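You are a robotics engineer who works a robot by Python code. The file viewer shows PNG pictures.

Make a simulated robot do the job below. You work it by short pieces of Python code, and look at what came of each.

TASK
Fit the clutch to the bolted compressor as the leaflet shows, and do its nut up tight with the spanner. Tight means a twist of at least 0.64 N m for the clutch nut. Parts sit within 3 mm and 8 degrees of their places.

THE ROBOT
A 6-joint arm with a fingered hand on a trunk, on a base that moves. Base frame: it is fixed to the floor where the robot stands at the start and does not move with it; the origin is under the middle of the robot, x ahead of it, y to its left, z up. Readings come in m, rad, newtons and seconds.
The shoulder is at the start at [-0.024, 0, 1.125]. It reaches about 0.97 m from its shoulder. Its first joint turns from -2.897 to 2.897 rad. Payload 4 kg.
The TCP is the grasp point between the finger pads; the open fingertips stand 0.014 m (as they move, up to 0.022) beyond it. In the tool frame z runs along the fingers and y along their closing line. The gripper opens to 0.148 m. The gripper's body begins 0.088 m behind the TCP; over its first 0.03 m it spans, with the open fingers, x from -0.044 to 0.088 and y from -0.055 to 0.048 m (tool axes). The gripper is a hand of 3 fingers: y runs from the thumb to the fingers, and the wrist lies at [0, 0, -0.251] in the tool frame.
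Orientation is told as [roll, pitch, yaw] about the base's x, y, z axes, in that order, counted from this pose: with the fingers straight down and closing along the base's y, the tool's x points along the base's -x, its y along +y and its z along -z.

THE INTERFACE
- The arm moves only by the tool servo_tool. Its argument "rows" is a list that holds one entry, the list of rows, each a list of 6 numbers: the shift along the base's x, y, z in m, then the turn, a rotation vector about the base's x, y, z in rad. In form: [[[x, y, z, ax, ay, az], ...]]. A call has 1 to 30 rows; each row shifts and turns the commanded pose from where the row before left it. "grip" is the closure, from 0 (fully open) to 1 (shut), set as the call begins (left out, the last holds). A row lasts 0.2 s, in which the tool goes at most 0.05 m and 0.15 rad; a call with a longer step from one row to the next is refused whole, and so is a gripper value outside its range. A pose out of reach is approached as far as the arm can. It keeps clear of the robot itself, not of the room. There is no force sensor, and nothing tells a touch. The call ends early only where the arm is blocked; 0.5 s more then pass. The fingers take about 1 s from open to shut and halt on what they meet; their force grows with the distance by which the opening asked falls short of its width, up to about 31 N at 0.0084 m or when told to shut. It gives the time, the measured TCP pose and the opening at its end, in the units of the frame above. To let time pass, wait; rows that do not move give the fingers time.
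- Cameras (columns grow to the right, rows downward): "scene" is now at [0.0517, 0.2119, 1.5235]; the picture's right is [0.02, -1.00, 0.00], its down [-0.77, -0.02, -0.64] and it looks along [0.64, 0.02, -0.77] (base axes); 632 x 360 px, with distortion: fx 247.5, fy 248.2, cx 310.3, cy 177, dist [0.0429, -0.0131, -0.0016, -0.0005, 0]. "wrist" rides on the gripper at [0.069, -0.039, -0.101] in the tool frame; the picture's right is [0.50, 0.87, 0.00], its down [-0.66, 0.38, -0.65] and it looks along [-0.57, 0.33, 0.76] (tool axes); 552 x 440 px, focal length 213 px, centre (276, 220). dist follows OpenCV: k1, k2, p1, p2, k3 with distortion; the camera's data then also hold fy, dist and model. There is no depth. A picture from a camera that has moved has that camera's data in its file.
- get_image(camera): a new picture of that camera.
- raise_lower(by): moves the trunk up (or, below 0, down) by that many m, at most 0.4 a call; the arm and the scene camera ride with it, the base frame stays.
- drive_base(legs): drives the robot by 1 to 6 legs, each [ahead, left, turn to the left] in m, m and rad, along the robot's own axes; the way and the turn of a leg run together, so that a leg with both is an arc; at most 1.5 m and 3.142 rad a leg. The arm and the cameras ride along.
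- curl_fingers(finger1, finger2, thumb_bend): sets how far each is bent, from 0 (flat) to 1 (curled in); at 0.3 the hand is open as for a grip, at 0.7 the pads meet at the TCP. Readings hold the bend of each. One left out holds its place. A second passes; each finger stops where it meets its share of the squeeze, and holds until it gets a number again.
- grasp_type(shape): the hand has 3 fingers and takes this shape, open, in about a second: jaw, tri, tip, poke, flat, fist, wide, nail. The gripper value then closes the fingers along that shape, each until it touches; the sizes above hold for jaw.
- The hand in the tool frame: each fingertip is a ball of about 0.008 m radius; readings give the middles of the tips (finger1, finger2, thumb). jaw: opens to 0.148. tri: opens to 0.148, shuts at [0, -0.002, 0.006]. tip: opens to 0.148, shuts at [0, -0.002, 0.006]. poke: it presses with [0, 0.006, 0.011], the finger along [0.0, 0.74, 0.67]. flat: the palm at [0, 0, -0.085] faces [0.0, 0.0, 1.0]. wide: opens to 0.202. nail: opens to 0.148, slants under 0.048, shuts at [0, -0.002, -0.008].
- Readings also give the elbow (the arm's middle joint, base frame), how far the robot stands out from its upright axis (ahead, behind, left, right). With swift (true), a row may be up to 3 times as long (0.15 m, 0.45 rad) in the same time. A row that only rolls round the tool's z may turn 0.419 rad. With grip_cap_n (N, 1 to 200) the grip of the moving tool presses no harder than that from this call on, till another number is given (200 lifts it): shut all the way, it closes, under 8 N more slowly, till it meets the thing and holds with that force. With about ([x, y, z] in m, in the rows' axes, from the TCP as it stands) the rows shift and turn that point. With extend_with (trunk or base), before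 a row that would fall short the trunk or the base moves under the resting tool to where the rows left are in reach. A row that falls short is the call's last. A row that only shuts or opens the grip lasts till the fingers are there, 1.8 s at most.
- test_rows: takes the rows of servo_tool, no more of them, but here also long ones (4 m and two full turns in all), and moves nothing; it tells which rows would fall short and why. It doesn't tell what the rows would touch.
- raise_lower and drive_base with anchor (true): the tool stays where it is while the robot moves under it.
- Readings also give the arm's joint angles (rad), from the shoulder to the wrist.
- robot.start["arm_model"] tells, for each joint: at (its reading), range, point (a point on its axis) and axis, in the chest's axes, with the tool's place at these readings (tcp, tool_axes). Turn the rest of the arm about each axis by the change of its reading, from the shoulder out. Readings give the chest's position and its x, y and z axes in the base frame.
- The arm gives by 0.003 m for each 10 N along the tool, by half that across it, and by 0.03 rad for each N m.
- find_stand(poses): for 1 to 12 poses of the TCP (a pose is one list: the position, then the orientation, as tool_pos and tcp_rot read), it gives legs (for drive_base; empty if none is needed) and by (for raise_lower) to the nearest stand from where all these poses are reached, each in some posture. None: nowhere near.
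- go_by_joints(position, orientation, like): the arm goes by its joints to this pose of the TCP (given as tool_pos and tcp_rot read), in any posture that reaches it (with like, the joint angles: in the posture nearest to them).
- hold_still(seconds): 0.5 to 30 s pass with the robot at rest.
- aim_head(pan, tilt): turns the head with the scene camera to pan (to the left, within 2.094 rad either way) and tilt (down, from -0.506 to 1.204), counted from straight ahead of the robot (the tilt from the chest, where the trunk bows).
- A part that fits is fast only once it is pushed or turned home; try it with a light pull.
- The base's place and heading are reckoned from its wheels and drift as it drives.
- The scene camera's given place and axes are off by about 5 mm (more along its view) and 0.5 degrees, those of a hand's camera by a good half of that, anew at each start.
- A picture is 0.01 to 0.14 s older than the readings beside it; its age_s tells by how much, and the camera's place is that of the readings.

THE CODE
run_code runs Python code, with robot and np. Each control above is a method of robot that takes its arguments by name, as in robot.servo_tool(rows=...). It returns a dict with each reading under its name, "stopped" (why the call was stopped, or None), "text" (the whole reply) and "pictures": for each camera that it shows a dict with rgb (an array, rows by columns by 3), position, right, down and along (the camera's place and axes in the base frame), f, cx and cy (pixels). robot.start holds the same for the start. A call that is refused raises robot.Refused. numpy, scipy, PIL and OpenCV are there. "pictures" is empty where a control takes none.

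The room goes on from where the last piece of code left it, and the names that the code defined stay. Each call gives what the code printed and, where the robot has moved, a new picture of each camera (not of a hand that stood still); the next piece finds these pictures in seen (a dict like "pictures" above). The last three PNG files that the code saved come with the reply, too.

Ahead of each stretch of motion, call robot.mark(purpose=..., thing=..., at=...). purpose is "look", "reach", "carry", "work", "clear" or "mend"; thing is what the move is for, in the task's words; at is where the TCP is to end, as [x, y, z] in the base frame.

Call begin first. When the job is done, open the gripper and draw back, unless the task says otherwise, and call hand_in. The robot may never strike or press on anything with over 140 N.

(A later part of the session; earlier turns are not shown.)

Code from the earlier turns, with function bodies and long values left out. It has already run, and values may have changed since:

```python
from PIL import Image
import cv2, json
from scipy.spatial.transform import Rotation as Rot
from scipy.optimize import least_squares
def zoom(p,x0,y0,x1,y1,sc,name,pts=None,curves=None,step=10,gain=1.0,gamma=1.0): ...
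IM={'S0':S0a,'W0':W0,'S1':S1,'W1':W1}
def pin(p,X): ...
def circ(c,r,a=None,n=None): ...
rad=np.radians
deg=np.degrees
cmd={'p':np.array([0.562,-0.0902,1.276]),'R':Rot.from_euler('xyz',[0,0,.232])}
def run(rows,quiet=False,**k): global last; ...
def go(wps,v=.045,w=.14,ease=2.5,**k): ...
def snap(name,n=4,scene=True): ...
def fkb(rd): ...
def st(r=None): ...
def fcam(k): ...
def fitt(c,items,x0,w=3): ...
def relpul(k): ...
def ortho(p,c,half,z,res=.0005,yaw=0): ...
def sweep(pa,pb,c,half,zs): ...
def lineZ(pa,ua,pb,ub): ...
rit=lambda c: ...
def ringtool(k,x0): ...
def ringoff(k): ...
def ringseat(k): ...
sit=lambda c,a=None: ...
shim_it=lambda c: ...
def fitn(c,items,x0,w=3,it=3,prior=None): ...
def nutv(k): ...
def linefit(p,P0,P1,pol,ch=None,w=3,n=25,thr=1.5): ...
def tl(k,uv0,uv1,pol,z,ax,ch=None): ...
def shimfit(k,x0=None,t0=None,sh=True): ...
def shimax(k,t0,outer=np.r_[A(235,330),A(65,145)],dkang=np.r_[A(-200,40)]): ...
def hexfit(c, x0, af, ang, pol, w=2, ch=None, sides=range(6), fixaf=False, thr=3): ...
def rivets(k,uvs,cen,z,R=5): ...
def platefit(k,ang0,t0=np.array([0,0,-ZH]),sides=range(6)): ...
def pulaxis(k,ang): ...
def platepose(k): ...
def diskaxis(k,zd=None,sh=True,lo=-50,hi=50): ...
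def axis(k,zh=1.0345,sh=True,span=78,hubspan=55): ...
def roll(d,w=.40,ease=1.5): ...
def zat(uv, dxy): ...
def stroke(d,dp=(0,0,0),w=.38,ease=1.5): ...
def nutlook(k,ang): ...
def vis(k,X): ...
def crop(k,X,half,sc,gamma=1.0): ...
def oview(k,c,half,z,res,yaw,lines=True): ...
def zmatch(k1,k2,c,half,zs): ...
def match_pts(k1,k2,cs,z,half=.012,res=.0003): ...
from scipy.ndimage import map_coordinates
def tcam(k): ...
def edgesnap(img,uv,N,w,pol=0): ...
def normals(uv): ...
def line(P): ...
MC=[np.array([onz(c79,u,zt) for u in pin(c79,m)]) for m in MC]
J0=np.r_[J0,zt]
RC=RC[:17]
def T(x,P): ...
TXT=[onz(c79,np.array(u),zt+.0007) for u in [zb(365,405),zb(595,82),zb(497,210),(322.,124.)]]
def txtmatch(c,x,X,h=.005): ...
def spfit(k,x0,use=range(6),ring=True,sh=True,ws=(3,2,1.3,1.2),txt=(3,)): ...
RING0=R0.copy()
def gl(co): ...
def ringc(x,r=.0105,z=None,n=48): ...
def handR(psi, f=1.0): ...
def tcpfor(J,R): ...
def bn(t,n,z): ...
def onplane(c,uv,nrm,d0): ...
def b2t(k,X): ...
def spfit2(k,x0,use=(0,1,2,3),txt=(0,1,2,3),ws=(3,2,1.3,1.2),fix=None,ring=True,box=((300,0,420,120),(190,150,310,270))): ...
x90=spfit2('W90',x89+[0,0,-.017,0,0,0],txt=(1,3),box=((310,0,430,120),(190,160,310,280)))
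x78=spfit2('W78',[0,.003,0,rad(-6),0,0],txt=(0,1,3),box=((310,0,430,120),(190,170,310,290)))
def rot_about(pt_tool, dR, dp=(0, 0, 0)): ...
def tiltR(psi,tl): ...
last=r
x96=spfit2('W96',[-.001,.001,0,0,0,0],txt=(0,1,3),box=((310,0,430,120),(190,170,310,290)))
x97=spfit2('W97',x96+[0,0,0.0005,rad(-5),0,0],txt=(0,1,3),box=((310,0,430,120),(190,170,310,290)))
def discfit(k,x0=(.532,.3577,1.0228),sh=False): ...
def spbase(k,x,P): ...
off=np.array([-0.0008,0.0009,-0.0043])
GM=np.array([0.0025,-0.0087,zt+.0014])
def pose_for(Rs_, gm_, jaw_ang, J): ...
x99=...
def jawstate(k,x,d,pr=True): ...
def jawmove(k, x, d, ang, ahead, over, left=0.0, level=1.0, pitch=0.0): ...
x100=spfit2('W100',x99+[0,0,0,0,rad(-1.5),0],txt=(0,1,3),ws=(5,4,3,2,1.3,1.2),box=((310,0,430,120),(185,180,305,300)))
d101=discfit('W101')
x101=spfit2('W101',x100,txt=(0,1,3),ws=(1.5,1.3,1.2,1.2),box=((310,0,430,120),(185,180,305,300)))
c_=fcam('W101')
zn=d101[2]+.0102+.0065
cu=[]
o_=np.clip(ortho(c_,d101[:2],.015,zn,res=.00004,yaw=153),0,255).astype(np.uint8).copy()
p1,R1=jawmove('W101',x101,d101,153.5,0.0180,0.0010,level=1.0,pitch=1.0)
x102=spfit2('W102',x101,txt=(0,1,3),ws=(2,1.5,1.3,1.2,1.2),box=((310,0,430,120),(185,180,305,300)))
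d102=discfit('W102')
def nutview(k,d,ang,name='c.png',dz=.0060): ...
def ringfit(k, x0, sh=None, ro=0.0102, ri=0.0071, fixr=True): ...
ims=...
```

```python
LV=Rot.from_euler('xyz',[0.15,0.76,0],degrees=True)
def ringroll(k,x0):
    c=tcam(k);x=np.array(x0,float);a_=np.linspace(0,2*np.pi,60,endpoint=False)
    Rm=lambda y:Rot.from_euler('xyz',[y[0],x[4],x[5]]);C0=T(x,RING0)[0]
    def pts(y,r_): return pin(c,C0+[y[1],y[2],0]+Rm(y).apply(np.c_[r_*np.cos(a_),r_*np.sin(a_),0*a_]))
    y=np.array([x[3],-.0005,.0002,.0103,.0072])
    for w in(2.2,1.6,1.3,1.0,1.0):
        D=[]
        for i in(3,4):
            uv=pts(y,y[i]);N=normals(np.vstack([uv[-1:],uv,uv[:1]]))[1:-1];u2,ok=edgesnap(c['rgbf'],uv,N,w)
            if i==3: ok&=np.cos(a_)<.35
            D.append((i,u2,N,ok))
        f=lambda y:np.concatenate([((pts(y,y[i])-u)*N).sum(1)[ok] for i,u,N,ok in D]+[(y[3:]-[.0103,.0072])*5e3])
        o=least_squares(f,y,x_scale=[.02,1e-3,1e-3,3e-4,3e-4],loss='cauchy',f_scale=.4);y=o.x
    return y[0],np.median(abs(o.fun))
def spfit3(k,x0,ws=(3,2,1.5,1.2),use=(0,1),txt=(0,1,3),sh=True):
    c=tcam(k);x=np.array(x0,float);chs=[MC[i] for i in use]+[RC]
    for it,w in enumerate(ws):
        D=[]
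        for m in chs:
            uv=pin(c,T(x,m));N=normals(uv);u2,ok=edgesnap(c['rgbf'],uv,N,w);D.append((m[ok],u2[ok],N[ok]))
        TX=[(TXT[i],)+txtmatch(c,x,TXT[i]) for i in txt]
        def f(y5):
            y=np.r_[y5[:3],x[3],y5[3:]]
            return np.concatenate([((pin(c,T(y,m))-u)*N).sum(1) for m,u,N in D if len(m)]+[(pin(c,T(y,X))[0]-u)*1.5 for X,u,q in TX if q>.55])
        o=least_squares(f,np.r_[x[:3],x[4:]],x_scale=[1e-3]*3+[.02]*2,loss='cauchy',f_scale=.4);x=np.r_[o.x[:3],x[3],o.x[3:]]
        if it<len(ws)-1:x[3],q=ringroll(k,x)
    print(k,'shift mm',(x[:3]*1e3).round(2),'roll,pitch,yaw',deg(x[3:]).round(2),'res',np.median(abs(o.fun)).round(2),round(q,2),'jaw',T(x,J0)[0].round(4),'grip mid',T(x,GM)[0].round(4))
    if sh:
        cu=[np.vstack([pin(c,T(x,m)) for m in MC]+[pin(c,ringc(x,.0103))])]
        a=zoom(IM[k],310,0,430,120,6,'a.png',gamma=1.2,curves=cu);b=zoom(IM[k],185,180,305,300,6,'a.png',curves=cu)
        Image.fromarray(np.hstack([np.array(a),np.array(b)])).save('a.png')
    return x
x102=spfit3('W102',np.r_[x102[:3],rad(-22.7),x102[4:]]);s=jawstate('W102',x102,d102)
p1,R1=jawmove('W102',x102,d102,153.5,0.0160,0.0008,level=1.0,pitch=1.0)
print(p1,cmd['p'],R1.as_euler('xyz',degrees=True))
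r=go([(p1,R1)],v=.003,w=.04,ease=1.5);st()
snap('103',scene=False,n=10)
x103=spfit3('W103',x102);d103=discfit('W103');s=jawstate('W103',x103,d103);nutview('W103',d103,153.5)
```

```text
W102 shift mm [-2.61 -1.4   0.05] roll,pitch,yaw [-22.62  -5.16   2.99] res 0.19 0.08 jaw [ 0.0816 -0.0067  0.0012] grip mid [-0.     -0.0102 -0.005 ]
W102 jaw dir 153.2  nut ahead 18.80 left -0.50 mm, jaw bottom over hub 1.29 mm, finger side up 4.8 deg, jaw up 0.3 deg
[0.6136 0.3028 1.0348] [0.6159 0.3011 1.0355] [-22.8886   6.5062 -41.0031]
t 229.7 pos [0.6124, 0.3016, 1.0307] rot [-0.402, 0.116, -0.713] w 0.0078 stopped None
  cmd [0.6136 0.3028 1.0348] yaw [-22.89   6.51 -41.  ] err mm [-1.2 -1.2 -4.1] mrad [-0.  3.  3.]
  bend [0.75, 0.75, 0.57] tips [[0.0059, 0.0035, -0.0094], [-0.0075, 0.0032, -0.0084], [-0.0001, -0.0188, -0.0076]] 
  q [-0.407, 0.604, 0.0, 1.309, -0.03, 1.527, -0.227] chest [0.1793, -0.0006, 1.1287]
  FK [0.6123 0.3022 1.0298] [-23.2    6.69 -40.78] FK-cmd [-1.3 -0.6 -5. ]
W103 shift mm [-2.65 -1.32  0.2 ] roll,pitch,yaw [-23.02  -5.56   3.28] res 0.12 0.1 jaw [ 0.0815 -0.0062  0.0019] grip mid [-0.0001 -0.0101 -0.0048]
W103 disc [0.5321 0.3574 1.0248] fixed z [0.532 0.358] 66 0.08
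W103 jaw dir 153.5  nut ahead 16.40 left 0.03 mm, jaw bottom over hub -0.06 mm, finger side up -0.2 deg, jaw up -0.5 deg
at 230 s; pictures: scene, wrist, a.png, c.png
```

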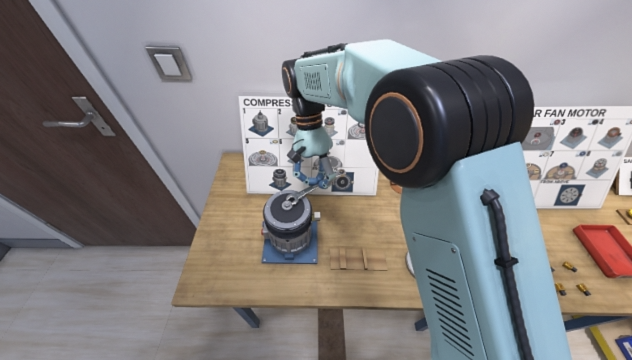

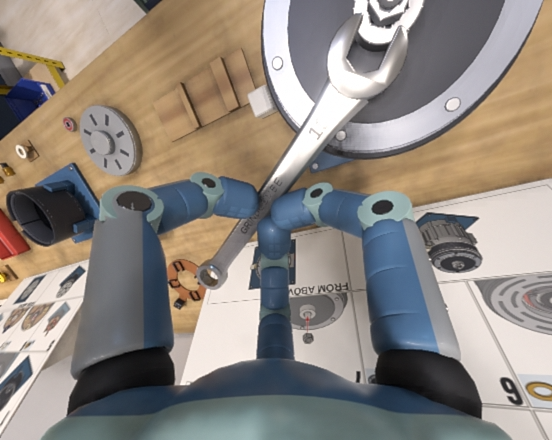

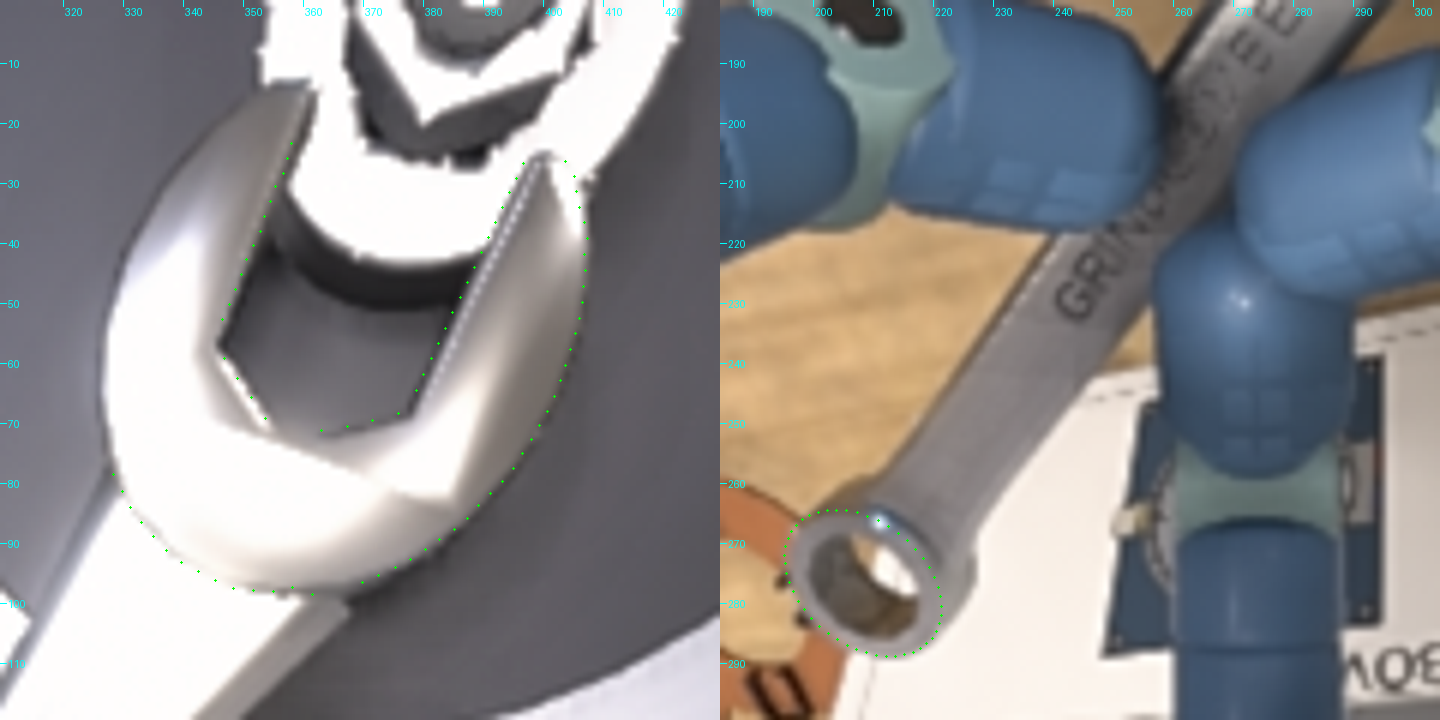

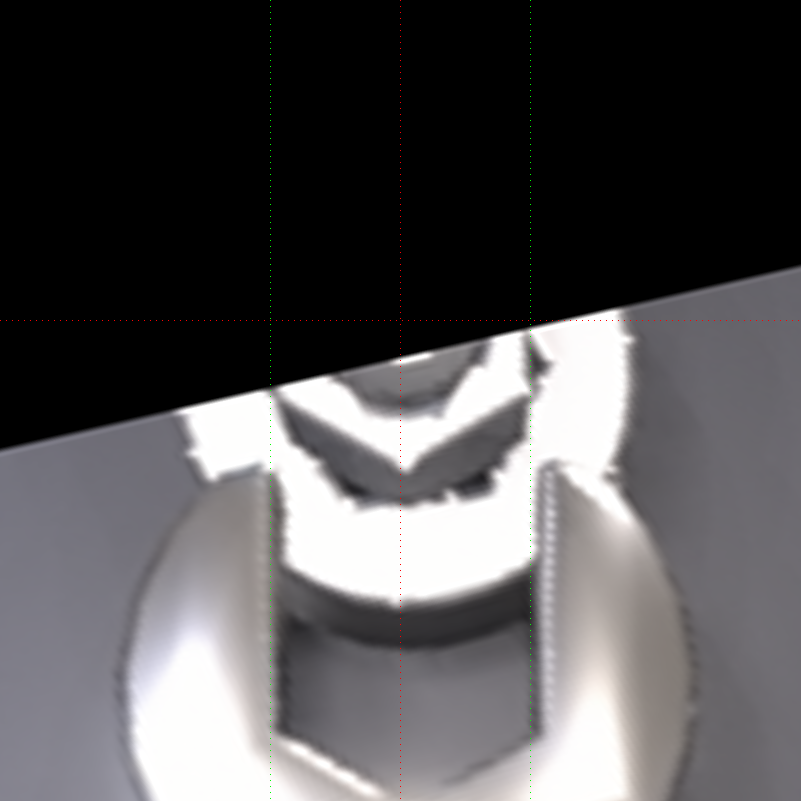

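```python
u_=np.array([np.cos(rad(153.5)),np.sin(rad(153.5)),0]);l_=np.array([-u_[1],u_[0],0])
robot.mark(purpose='work',thing='spanner',at=[0.5975,0.3095,1.030])
r=go([(cmd['p']+0.008*u_+0.0002*l_+[0,0,0.0003],None)],v=.0022,ease=1.2);st()
snap('104',scene=False,n=10)
x104=spfit3('W104',x103);d104=discfit('W104');s=jawstate('W104',x104,d104);nutview('W104',d104,153.5)
```

```text
t 230.8 pos [0.6047, 0.3059, 1.0308] rot [-0.402, 0.116, -0.713] w 0.0078 stopped None
  cmd [0.6063 0.3062 1.0351] yaw [-22.89   6.51 -41.  ] err mm [-1.6 -0.3 -4.3] mrad [-0.  3.  3.]
  bend [0.75, 0.75, 0.57] tips [[0.0059, 0.0035, -0.0094], [-0.0075, 0.0032, -0.0084], [-0.0001, -0.0188, -0.0076]] 
  q [-0.419, 0.595, 0.0, 1.325, -0.026, 1.518, -0.215] chest [0.1793, -0.0006, 1.1287]
  FK [0.6059 0.3063 1.0301] [-23.06   6.68 -40.81] FK-cmd [-0.4  0.1 -5. ]
W104 shift mm [-2.63 -1.35  0.16] roll,pitch,yaw [-22.71  -5.35   2.78] res 0.12 0.09 jaw [ 0.0816 -0.007   0.0016] grip mid [-0.0001 -0.0101 -0.0049]
W104 disc [0.5326 0.3576 1.0256] fixed z [0.5327 0.3584] 76 0.08
W104 jaw dir 153.8  nut ahead 8.37 left -0.10 mm, jaw bottom over hub 0.06 mm, finger side up -0.4 deg, jaw up -0.1 deg
at 231 s; pictures: scene, wrist, a.png, c.png
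```

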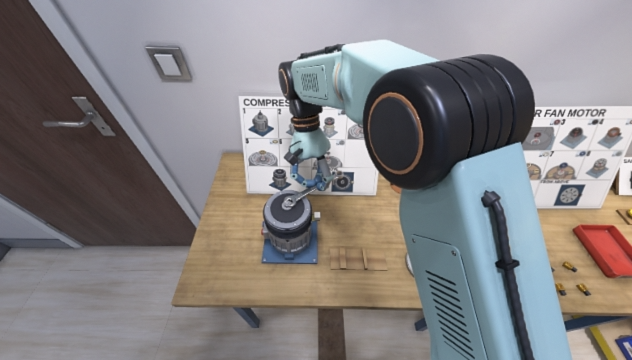

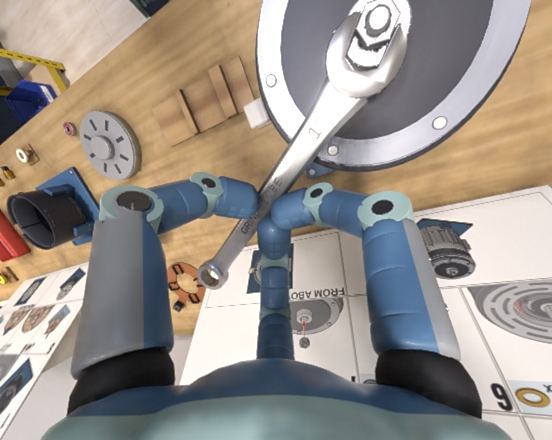

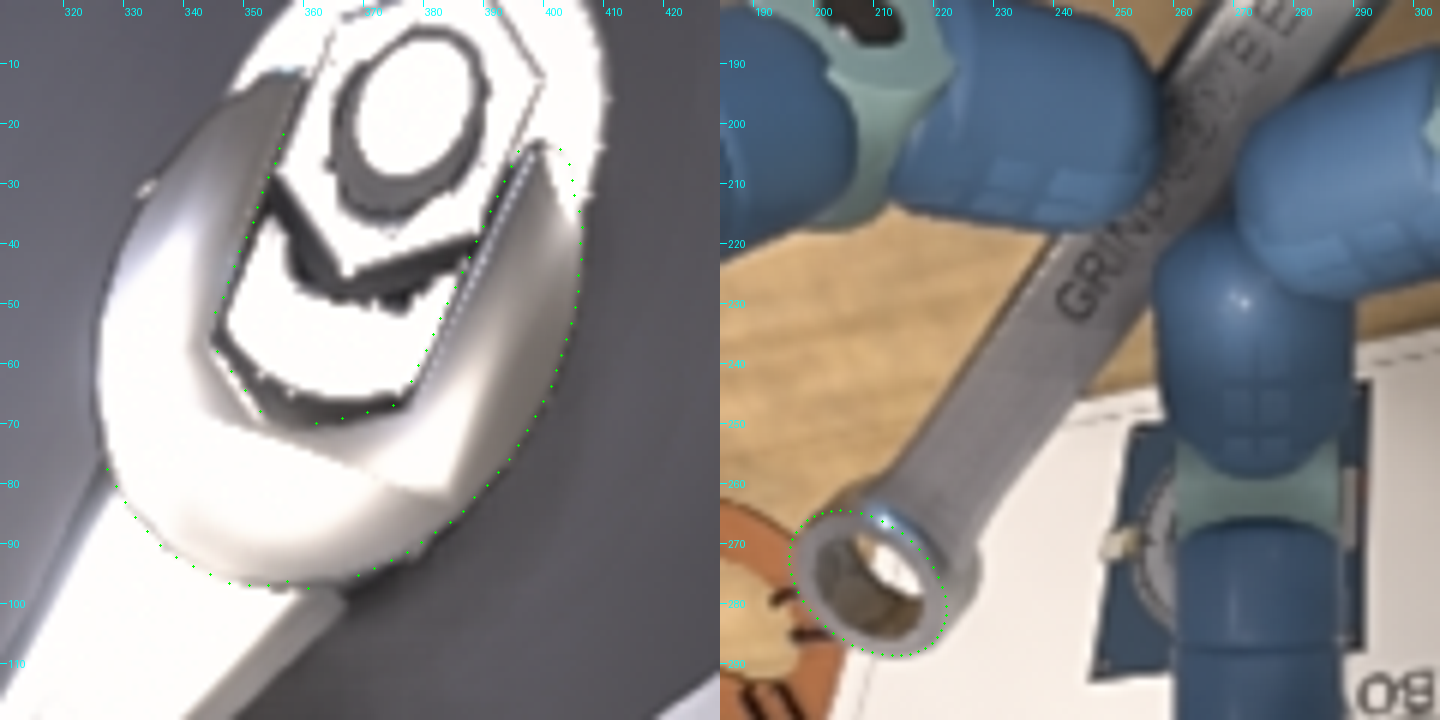

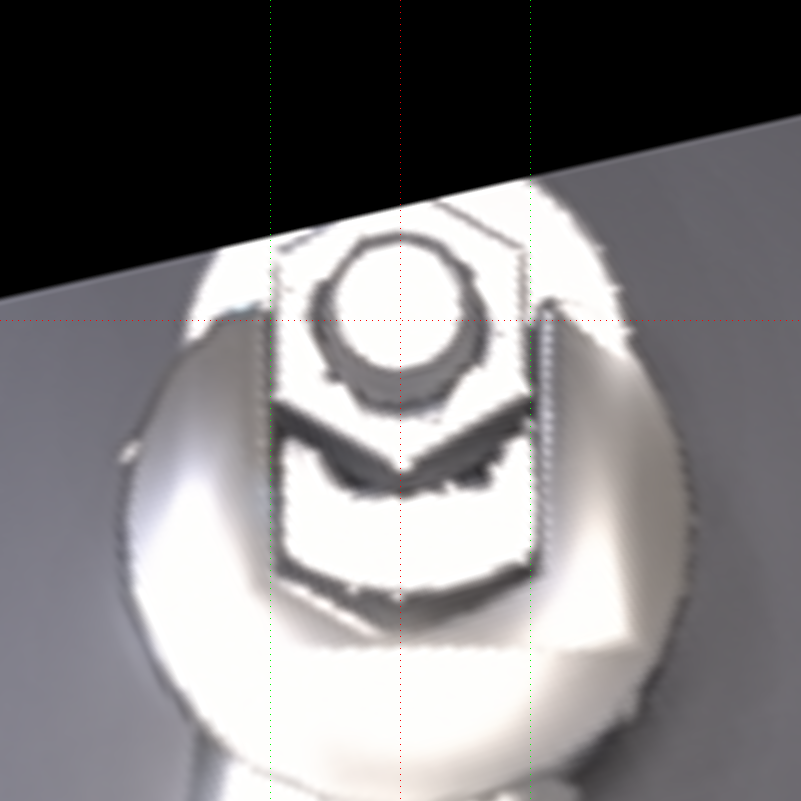

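```python
r=go([(cmd['p']+0.0082*u_+[0,0,-0.0003],None)],v=.003,ease=1.2,quiet=True);st()
snap('105',scene=False,n=8)
x105=spfit3('W105',x104,sh=False);d105=discfit('W105');s=jawstate('W105',x105,d105);nutview('W105',d105,153.5,'b.png')
print(last['fingertips'],last['tool_pos'])
```

```text
FK [0.5989 0.3089 1.0296] [-23.11   6.69 -40.78] FK-cmd [-0.  -0.9 -5.2]
W105 shift mm [-2.75 -1.31  0.18] roll,pitch,yaw [-23.28  -5.2    2.85] res 0.13 0.12 jaw [ 0.0815 -0.0068  0.0014] grip mid [-0.0002 -0.0101 -0.0049]
W105 disc [0.5324 0.3572 1.0251] fixed z [0.5325 0.3579] 86 0.09
W105 jaw dir 153.7  nut ahead 1.09 left -0.21 mm, jaw bottom over hub 0.19 mm, finger side up 0.1 deg, jaw up 0.0 deg
[[0.0059, 0.0035, -0.0094], [-0.0075, 0.0032, -0.0084], [-0.0001, -0.0188, -0.0076]] [0.5976, 0.3091, 1.0294]
at 232 s; pictures: scene, wrist, b.png
```

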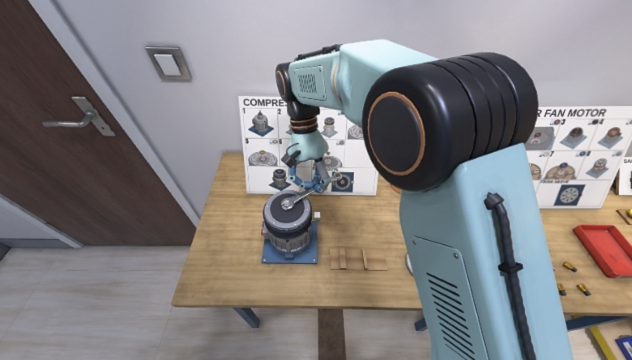

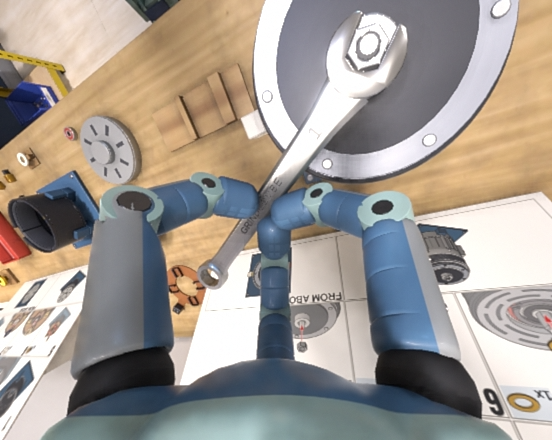

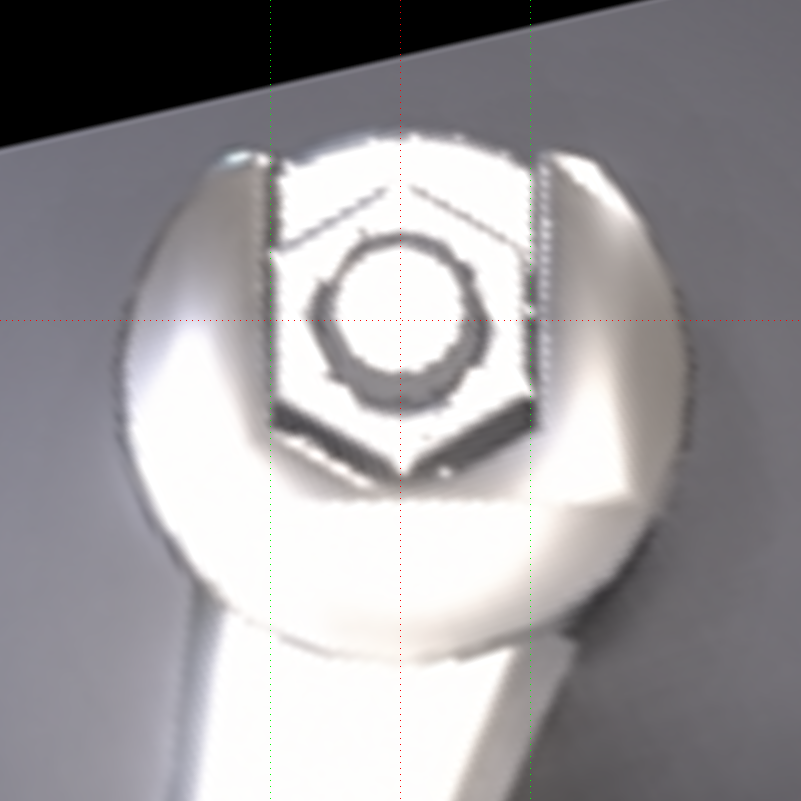

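```python
AXc=np.array([0.5324,0.3578]);TURN=[0.];PB0=cmd['p'].copy();RB0=cmd['R'];INW=[0.]
def turnrows(dth,inw=0.,dz=0.,per=3.,ease=1.5):
    n=max(1,int(np.ceil(abs(dth)/per)));k=np.arange(n)+.5;wt=np.minimum(1,np.minimum(k,n-k)/ease+.2);wt=wt/wt.sum()
    rows=[];p=cmd['p'].copy()
    for w_ in wt:
        dR=Rot.from_euler('z',dth*w_,degrees=True);v=p-np.r_[AXc,p[2]];q=np.r_[AXc,p[2]+dz*w_]+dR.apply(v)*(1-inw*w_/np.linalg.norm(v))
        rows.append([*map(float,q-p),0.,0.,float(rad(dth*w_))]);p=q
    TURN[0]+=dth;return rows
def nutang(k,d,a0):
    c=fcam(k);zn=d[2]+.0102+.0062
    try:
        h,E=hexfit(c,[*d[:2],zn],.013,a0,-1,thr=2);return h[3]
    except Exception as ex:print(ex)
def report(k,xp,a_view=None):
    snap(k,scene=False,n=8);k='W'+k
    x=spfit3(k,xp,ws=(4,3,2,1.5,1.2));d=discfit(k);s=jawstate(k,x,d)
    p_,e_=fkb(last);v=cmd['p'][:2]-AXc;tcw=np.array([v[1],-v[0]])/np.linalg.norm(v)
    pa=p_[:2]-(d[:2]-AXc)
    print('turn %.1f  hand lag (mm) FK %.2f cam %.2f tool_pos %.2f  yaw lag %.2f deg  z %.2f'%(TURN[0],(cmd['p'][:2]-p_[:2])@tcw*1e3,(cmd['p'][:2]-pa)@tcw*1e3,(cmd['p'][:2]-np.array(last['tool_pos'][:2]))@tcw*1e3,deg(e_[2])-cmd['R'].as_euler('xyz',degrees=True)[2],(p_[2]-cmd['p'][2])*1e3))
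    print(last['fingertips'],last['width'],last['bend'],last['joint angles'])
    nutview(k,d,s['ang'],'b.png');return x,d,s
_=report('105',x105)
robot.mark(purpose='work',thing='clutch nut',at=[0.5876,0.2985,1.030])
r=run(turnrows(-10,inw=0.0008),quiet=True)
x106,d106,s=report('106',x105)
```

```text
W105 shift mm [-2.75 -1.27  0.23] roll,pitch,yaw [-23.19  -5.24   2.86] res 0.14 0.12 jaw [ 0.0815 -0.0068  0.0015] grip mid [-0.0002 -0.0101 -0.0048]
W105 disc [0.5324 0.3572 1.0251] fixed z [0.5325 0.3579] 86 0.09
W105 jaw dir 153.7  nut ahead 1.08 left -0.19 mm, jaw bottom over hub 0.07 mm, finger side up 0.1 deg, jaw up -0.0 deg
turn 0.0  hand lag (mm) FK -0.77 cam -0.26 tool_pos -1.39  yaw lag 0.22 deg  z -5.20
[[0.0059, 0.0035, -0.0094], [-0.0075, 0.0032, -0.0084], [-0.0001, -0.0188, -0.0076]] 0.0078 [0.75, 0.75, 0.57] [-0.431, 0.585, 0.0, 1.346, -0.023, 1.508, -0.204]
W106 shift mm [-4.02 -0.44  1.8 ] roll,pitch,yaw [-22.99  -5.35   1.5 ] res 0.19 0.17 jaw [ 0.0802 -0.0079  0.0032] grip mid [-0.0015 -0.0093 -0.0032]
W106 disc [0.5307 0.3573 1.0269] fixed z [0.5311 0.3585] 88 0.07
W106 jaw dir 145.1  nut ahead 1.00 left -0.11 mm, jaw bottom over hub -0.86 mm, finger side up 0.3 deg, jaw up 0.4 deg
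turn -10.0  hand lag (mm) FK 0.38 cam 1.90 tool_pos -0.32  yaw lag 0.40 deg  z -3.00
[[0.0059, 0.0035, -0.0094], [-0.0072, 0.0043, -0.0083], [-0.0001, -0.0188, -0.0076]] 0.0078 [0.75, 0.75, 0.58] [-0.398, 0.541, 0.0, 1.419, 0.037, 1.464, -0.084]
at 233 s; pictures: scene, wrist, a.png, b.png
```

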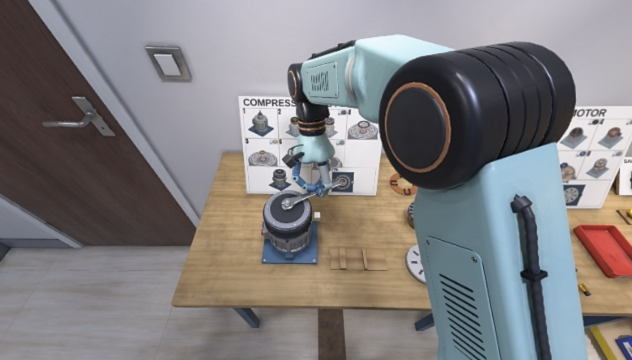

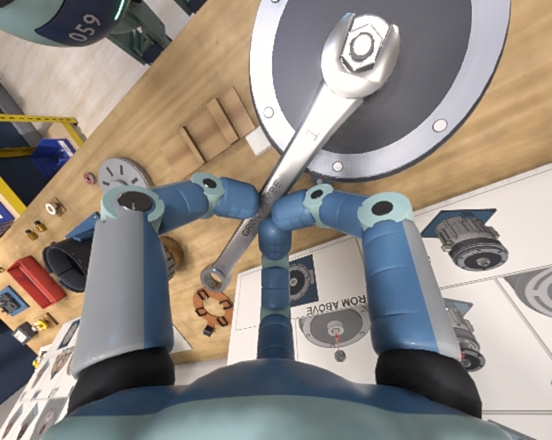

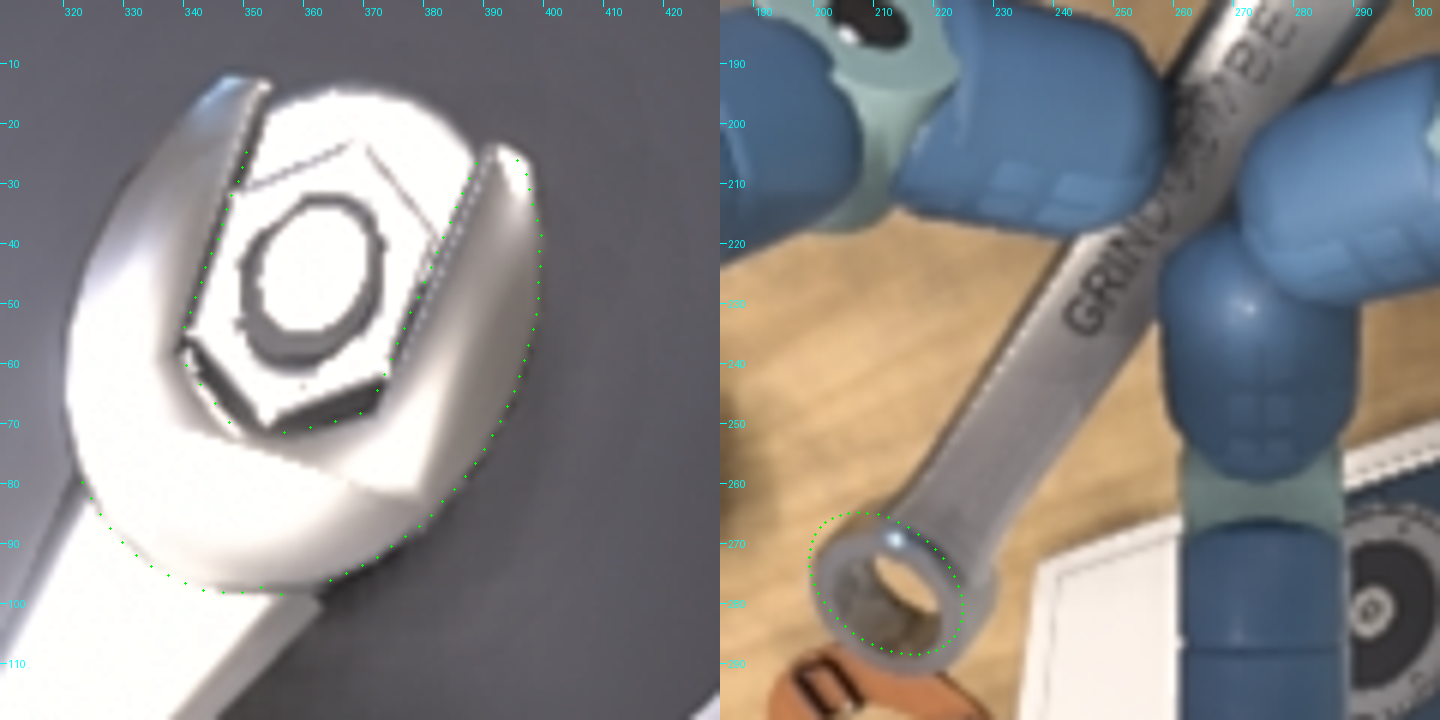

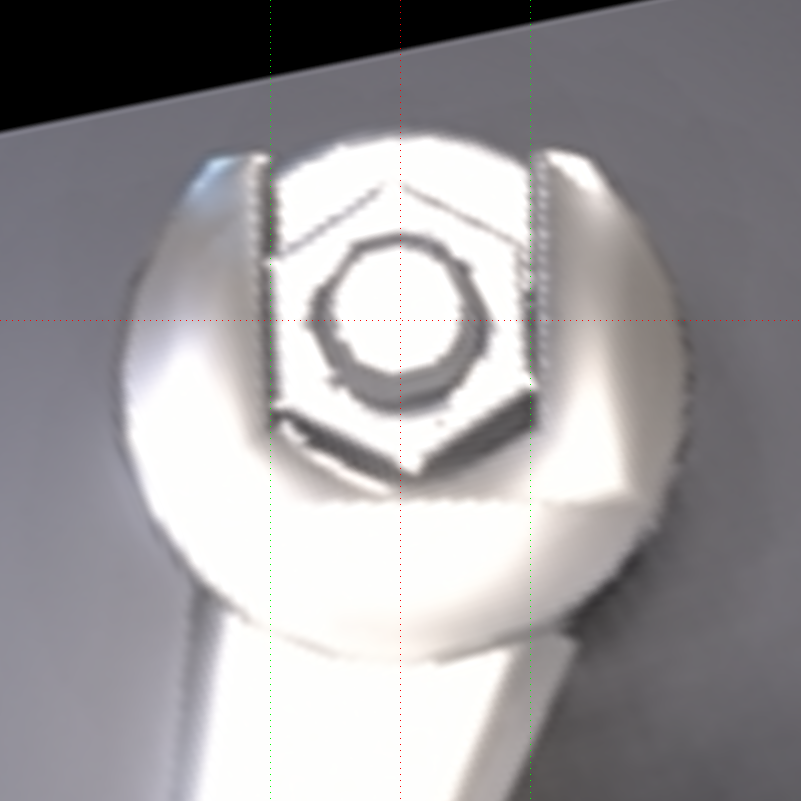

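```python
x106=spfit3('W106',x106+[0,0,-.0015,0,rad(-1.2),0],ws=(3,2,1.5,1.2));s=jawstate('W106',x106,d105)
def track(k0,k1,uv,h=9,m=22):
    a=IM[k0]['rgbf'].astype(np.float32);b=IM[k1]['rgbf'].astype(np.float32);u,v=uv
    S=cv2.matchTemplate(b[v-h-m:v+h+m+1,u-h-m:u+h+m+1],a[v-h:v+h+1,u-h:u+h+1],cv2.TM_CCOEFF_NORMED);_,mx,_,(i,j)=cv2.minMaxLoc(S)
    if not(0<i<2*m and 0<j<2*m):return None
    return round(float(i-m+.5*(S[j,i-1]-S[j,i+1])/(S[j,i-1]-2*S[j,i]+S[j,i+1])),2),round(float(j-m+.5*(S[j-1,i]-S[j+1,i])/(S[j-1,i]-2*S[j,i]+S[j+1,i])),2),round(mx,2)
FP={'thumb knuckle':(208,183),'f1 knuckle':(317,191),'f1 mid':(383,206),'thumb mid':(129,202),'f2 knuckle':(274,261)}
def fingers(k,k0='W105'):
    print(k,{n:track(k0,k,uv) for n,uv in FP.items()})
fingers('W106')
def nutrel(k,d,ang):
    # nut angle from its four oblique edges in a top view turned to the jaw
    c=fcam(k);z=d[2]+.0102+.0062;best=None
    o_=ortho(c,d[:2],.012,z,res=.00005,yaw=ang).mean(2);m=o_.shape[0]//2
    out=[]
    for da in np.arange(-8,15,.25):
        sc=0
        for nrm,rs in((150,(.0062,.0076)),(210,(.0062,.0076))):
            a=rad(nrm+da);n=np.array([np.cos(a),np.sin(a)]);t=np.array([-n[1],n[0]])
            rr=np.arange(.0052,.0074,.00005);P_=rr[:,None,None]*n+np.linspace(-.0026,.0026,25)[None,:,None]*t
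            pr=map_coordinates(o_,[m-P_[...,0]/.00005,m-P_[...,1]/.00005],order=1).mean(1);sc+=np.max(pr[:-4]-pr[4:])
        out.append((sc,da))
    sc=np.array(out);w_=np.maximum(sc[:,0]-.93*sc[:,0].max(),0);return ang+float(w_@sc[:,1]/w_.sum())
print(nutrel('W105',d105,153.7),nutrel('W106',d106,145.1))
```

```text
W106 shift mm [-3.94 -0.18  0.31] roll,pitch,yaw [-22.99  -6.2    1.24] res 0.17 0.06 jaw [ 0.0802 -0.0081  0.003 ] grip mid [-0.0014 -0.009  -0.0047]
W106 jaw dir 145.7  nut ahead -0.42 left -0.98 mm, jaw bottom over hub 1.25 mm, finger side up 0.3 deg, jaw up -0.3 deg
W106 {'thumb knuckle': (0.88, 0.28, 0.97), 'f1 knuckle': (0.49, 1.23, 0.97), 'f1 mid': (-0.3, 0.88, 0.99), 'thumb mid': (1.18, -0.09, 0.97), 'f2 knuckle': (0.59, 0.31, 0.95)}
154.5640917660302 149.47280673335783
at 233 s; pictures: a.png
```

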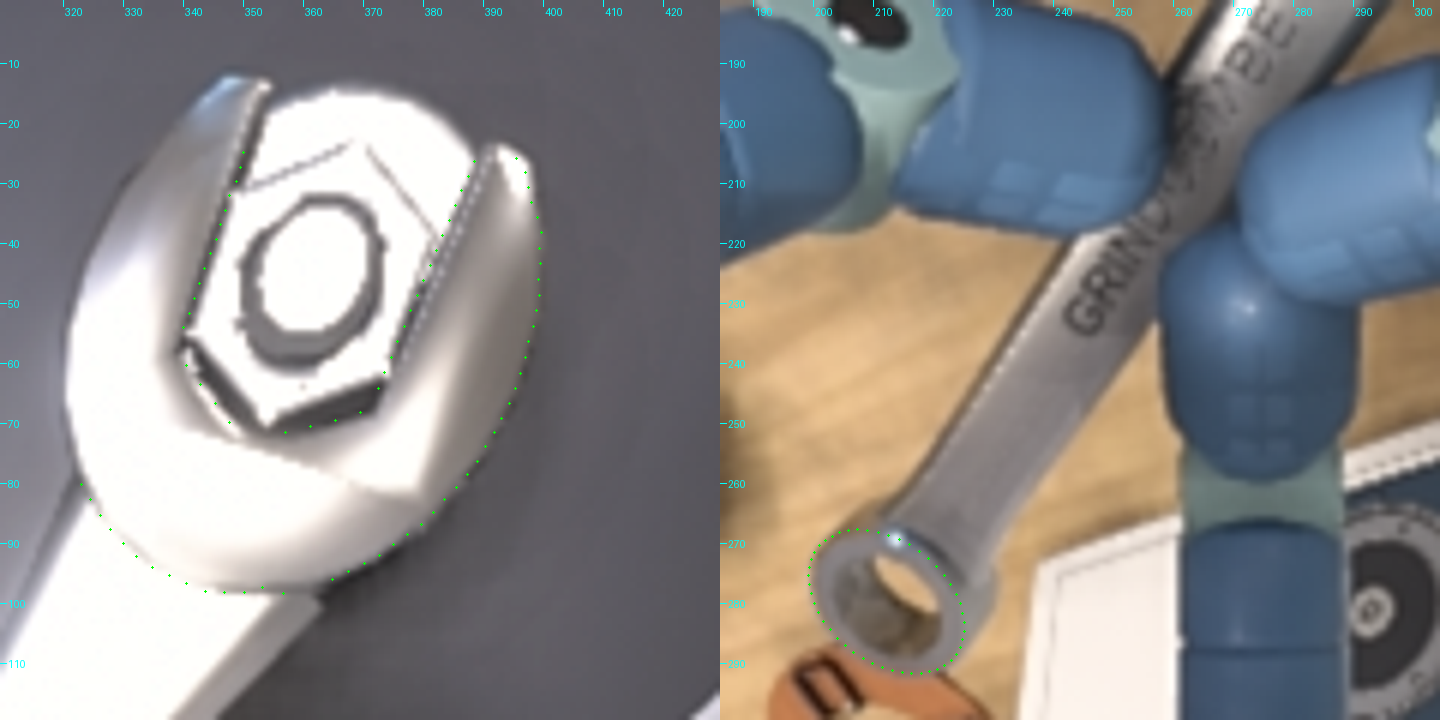

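```python
HIST=[(0,154.56,-0.0101,-0.26,-0.77),(-10,149.47,-0.0090,1.90,0.38)]
def step(k,dth,xp,**kw):
    r=run(turnrows(dth,**{a:kw.pop(a) for a in('inw','dz') if a in kw}),quiet=True,**kw)
    x,d,s=report(k,xp);x=spfit3('W'+k,x);s=jawstate('W'+k,x,d);na=nutrel('W'+k,d,s['ang']);print('nut',round(na,2));fingers('W'+k);return x,d,s
robot.mark(purpose='work',thing='clutch nut',at=[0.577,0.290,1.030])
x107,d107,s=step('107',-10,x106,inw=-0.0003)
```

```text
W107 shift mm [-3.94  1.1   0.37] roll,pitch,yaw [-23.25  -7.    -0.39] res 0.17 0.07 jaw [ 0.08   -0.0092  0.0042] grip mid [-0.0014 -0.0078 -0.0046]
W107 disc [0.5307 0.3572 1.0265] fixed z [0.5312 0.3582] 86 0.1
W107 jaw dir 137.5  nut ahead 1.03 left -0.07 mm, jaw bottom over hub -0.90 mm, finger side up 0.8 deg, jaw up -0.2 deg
turn -20.0  hand lag (mm) FK 1.77 cam 3.48 tool_pos 1.99  yaw lag 0.37 deg  z -3.26
[[0.0051, 0.005, -0.0087], [-0.0074, 0.0048, -0.0095], [-0.0004, -0.0184, -0.0081]] 0.0078 [0.75, 0.75, 0.58] [-0.363, 0.494, 0.0, 1.501, 0.099, 1.412, 0.031]
W107 shift mm [-3.94  1.1   0.37] roll,pitch,yaw [-23.25  -7.01  -0.39] res 0.17 0.07 jaw [ 0.08   -0.0092  0.0042] grip mid [-0.0014 -0.0078 -0.0046]
W107 jaw dir 137.5  nut ahead 1.03 left -0.07 mm, jaw bottom over hub -0.90 mm, finger side up 0.8 deg, jaw up -0.2 deg
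nut 141.69
W107 {'thumb knuckle': (2.65, 1.12, 0.98), 'f1 knuckle': (2.16, 1.42, 0.96), 'f1 mid': (1.01, 1.3, 0.98), 'thumb mid': (3.11, 0.06, 0.97), 'f2 knuckle': (2.08, 0.66, 0.94)}
at 234 s; pictures: scene, wrist, b.png, a.png
```

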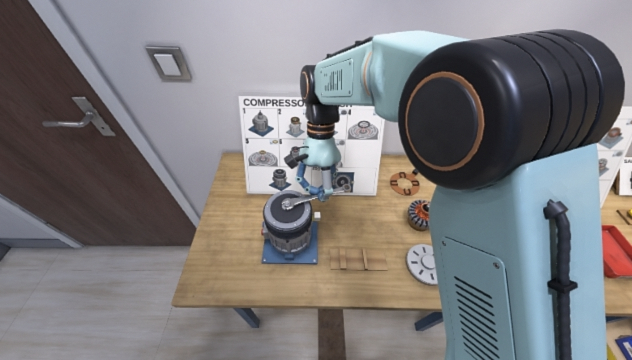

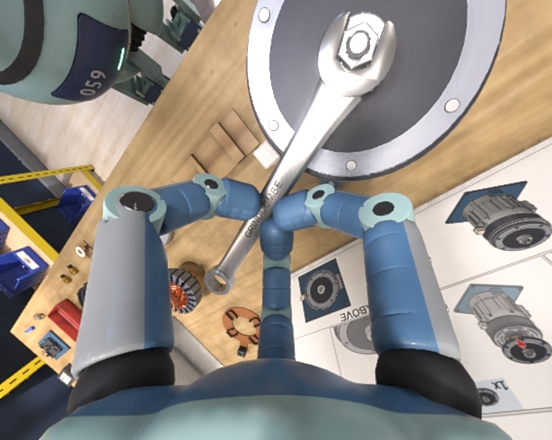

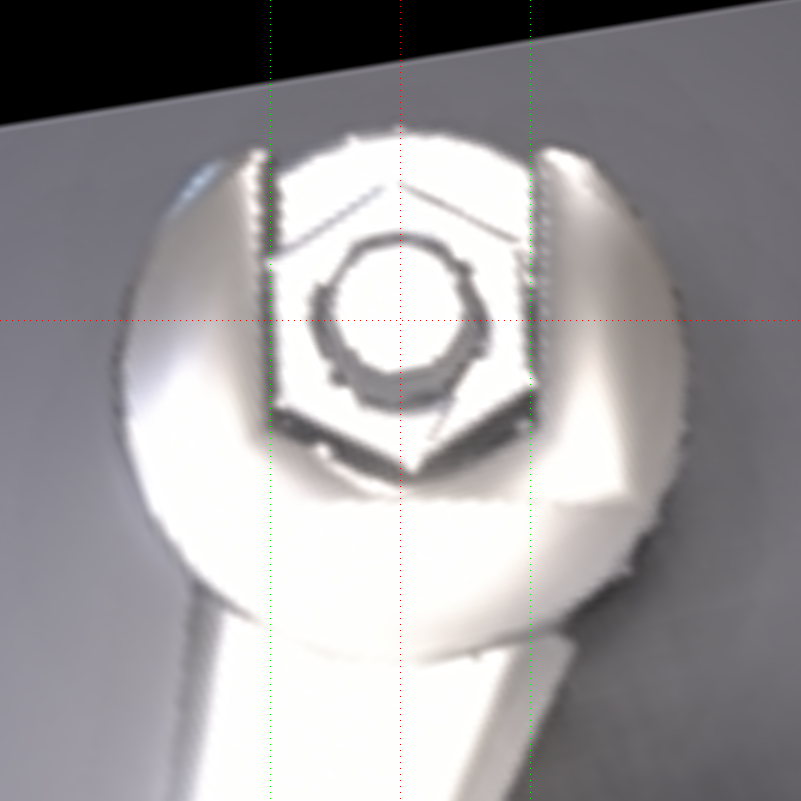

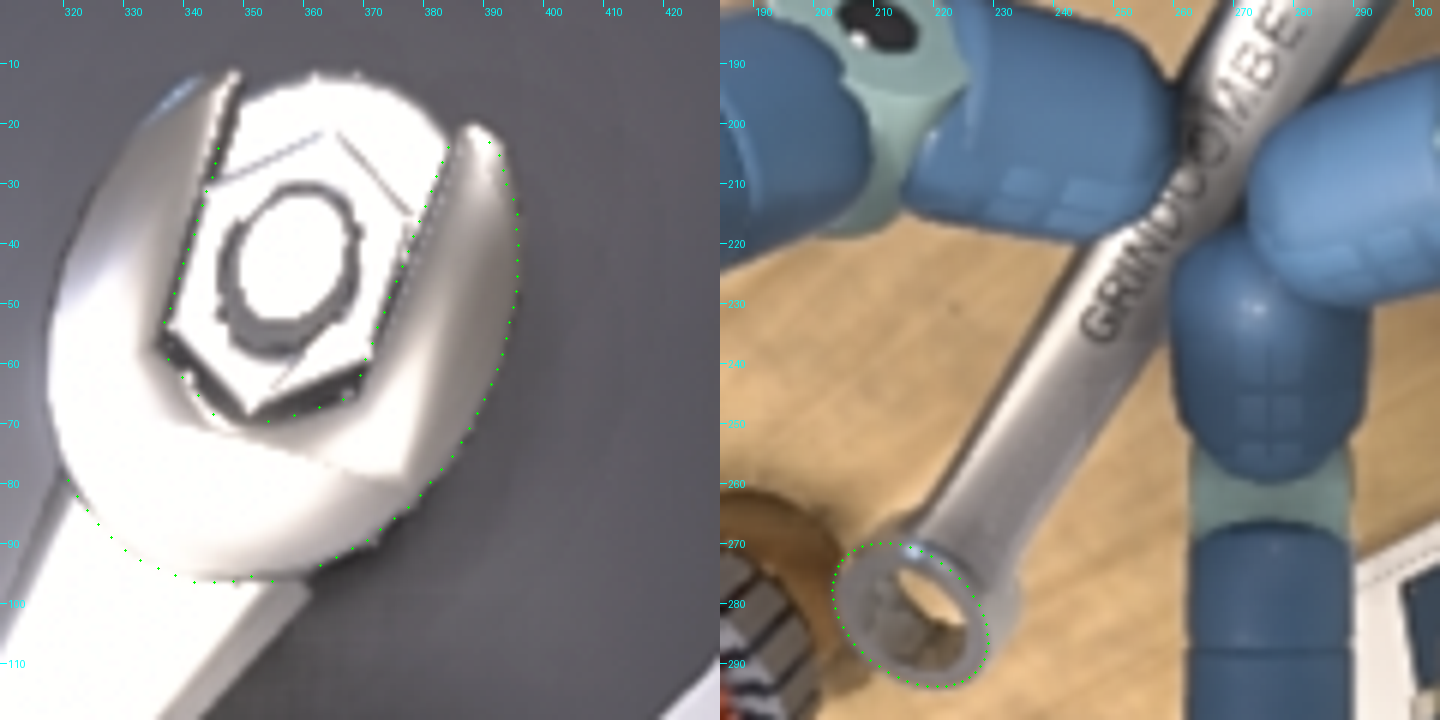

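```python
robot.mark(purpose='work',thing='clutch nut',at=[0.571,0.2865,1.030])
x108,d108,s=step('108',-5,x107+[0,.0005,0,0,rad(-.3),rad(-.8)],inw=0.0)
```

```text
W108 shift mm [-3.87  1.88  0.28] roll,pitch,yaw [-22.12  -6.89  -1.7 ] res 0.19 0.09 jaw [ 0.08   -0.0103  0.0039] grip mid [-0.0014 -0.0071 -0.0047]
W108 disc [0.5313 0.3569 1.0253] fixed z [0.5317 0.3575] 86 0.08
W108 jaw dir 133.8  nut ahead 1.15 left -0.11 mm, jaw bottom over hub -0.44 mm, finger side up -0.0 deg, jaw up -0.0 deg
turn -25.0  hand lag (mm) FK 3.21 cam 4.63 tool_pos 2.11  yaw lag 0.51 deg  z -4.06
[[0.0049, 0.0059, -0.0082], [-0.0062, 0.0058, -0.0089], [0.0003, -0.017, -0.0079]] 0.0078 [0.75, 0.74, 0.58] [-0.351, 0.466, 0.0, 1.545, 0.122, 1.382, 0.094]
W108 shift mm [-3.87  1.88  0.28] roll,pitch,yaw [-22.12  -6.88  -1.7 ] res 0.19 0.09 jaw [ 0.08   -0.0103  0.0039] grip mid [-0.0014 -0.0071 -0.0047]
W108 jaw dir 133.8  nut ahead 1.15 left -0.12 mm, jaw bottom over hub -0.44 mm, finger side up -0.0 deg, jaw up -0.0 deg
nut 137.77
W108 {'thumb knuckle': (3.93, 1.78, 0.98), 'f1 knuckle': (2.8, 1.57, 0.96), 'f1 mid': (2.15, 1.49, 0.96), 'thumb mid': (4.04, 0.08, 0.97), 'f2 knuckle': (3.17, 0.68, 0.95)}
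at 235 s; pictures: scene, wrist, b.png, a.png
```

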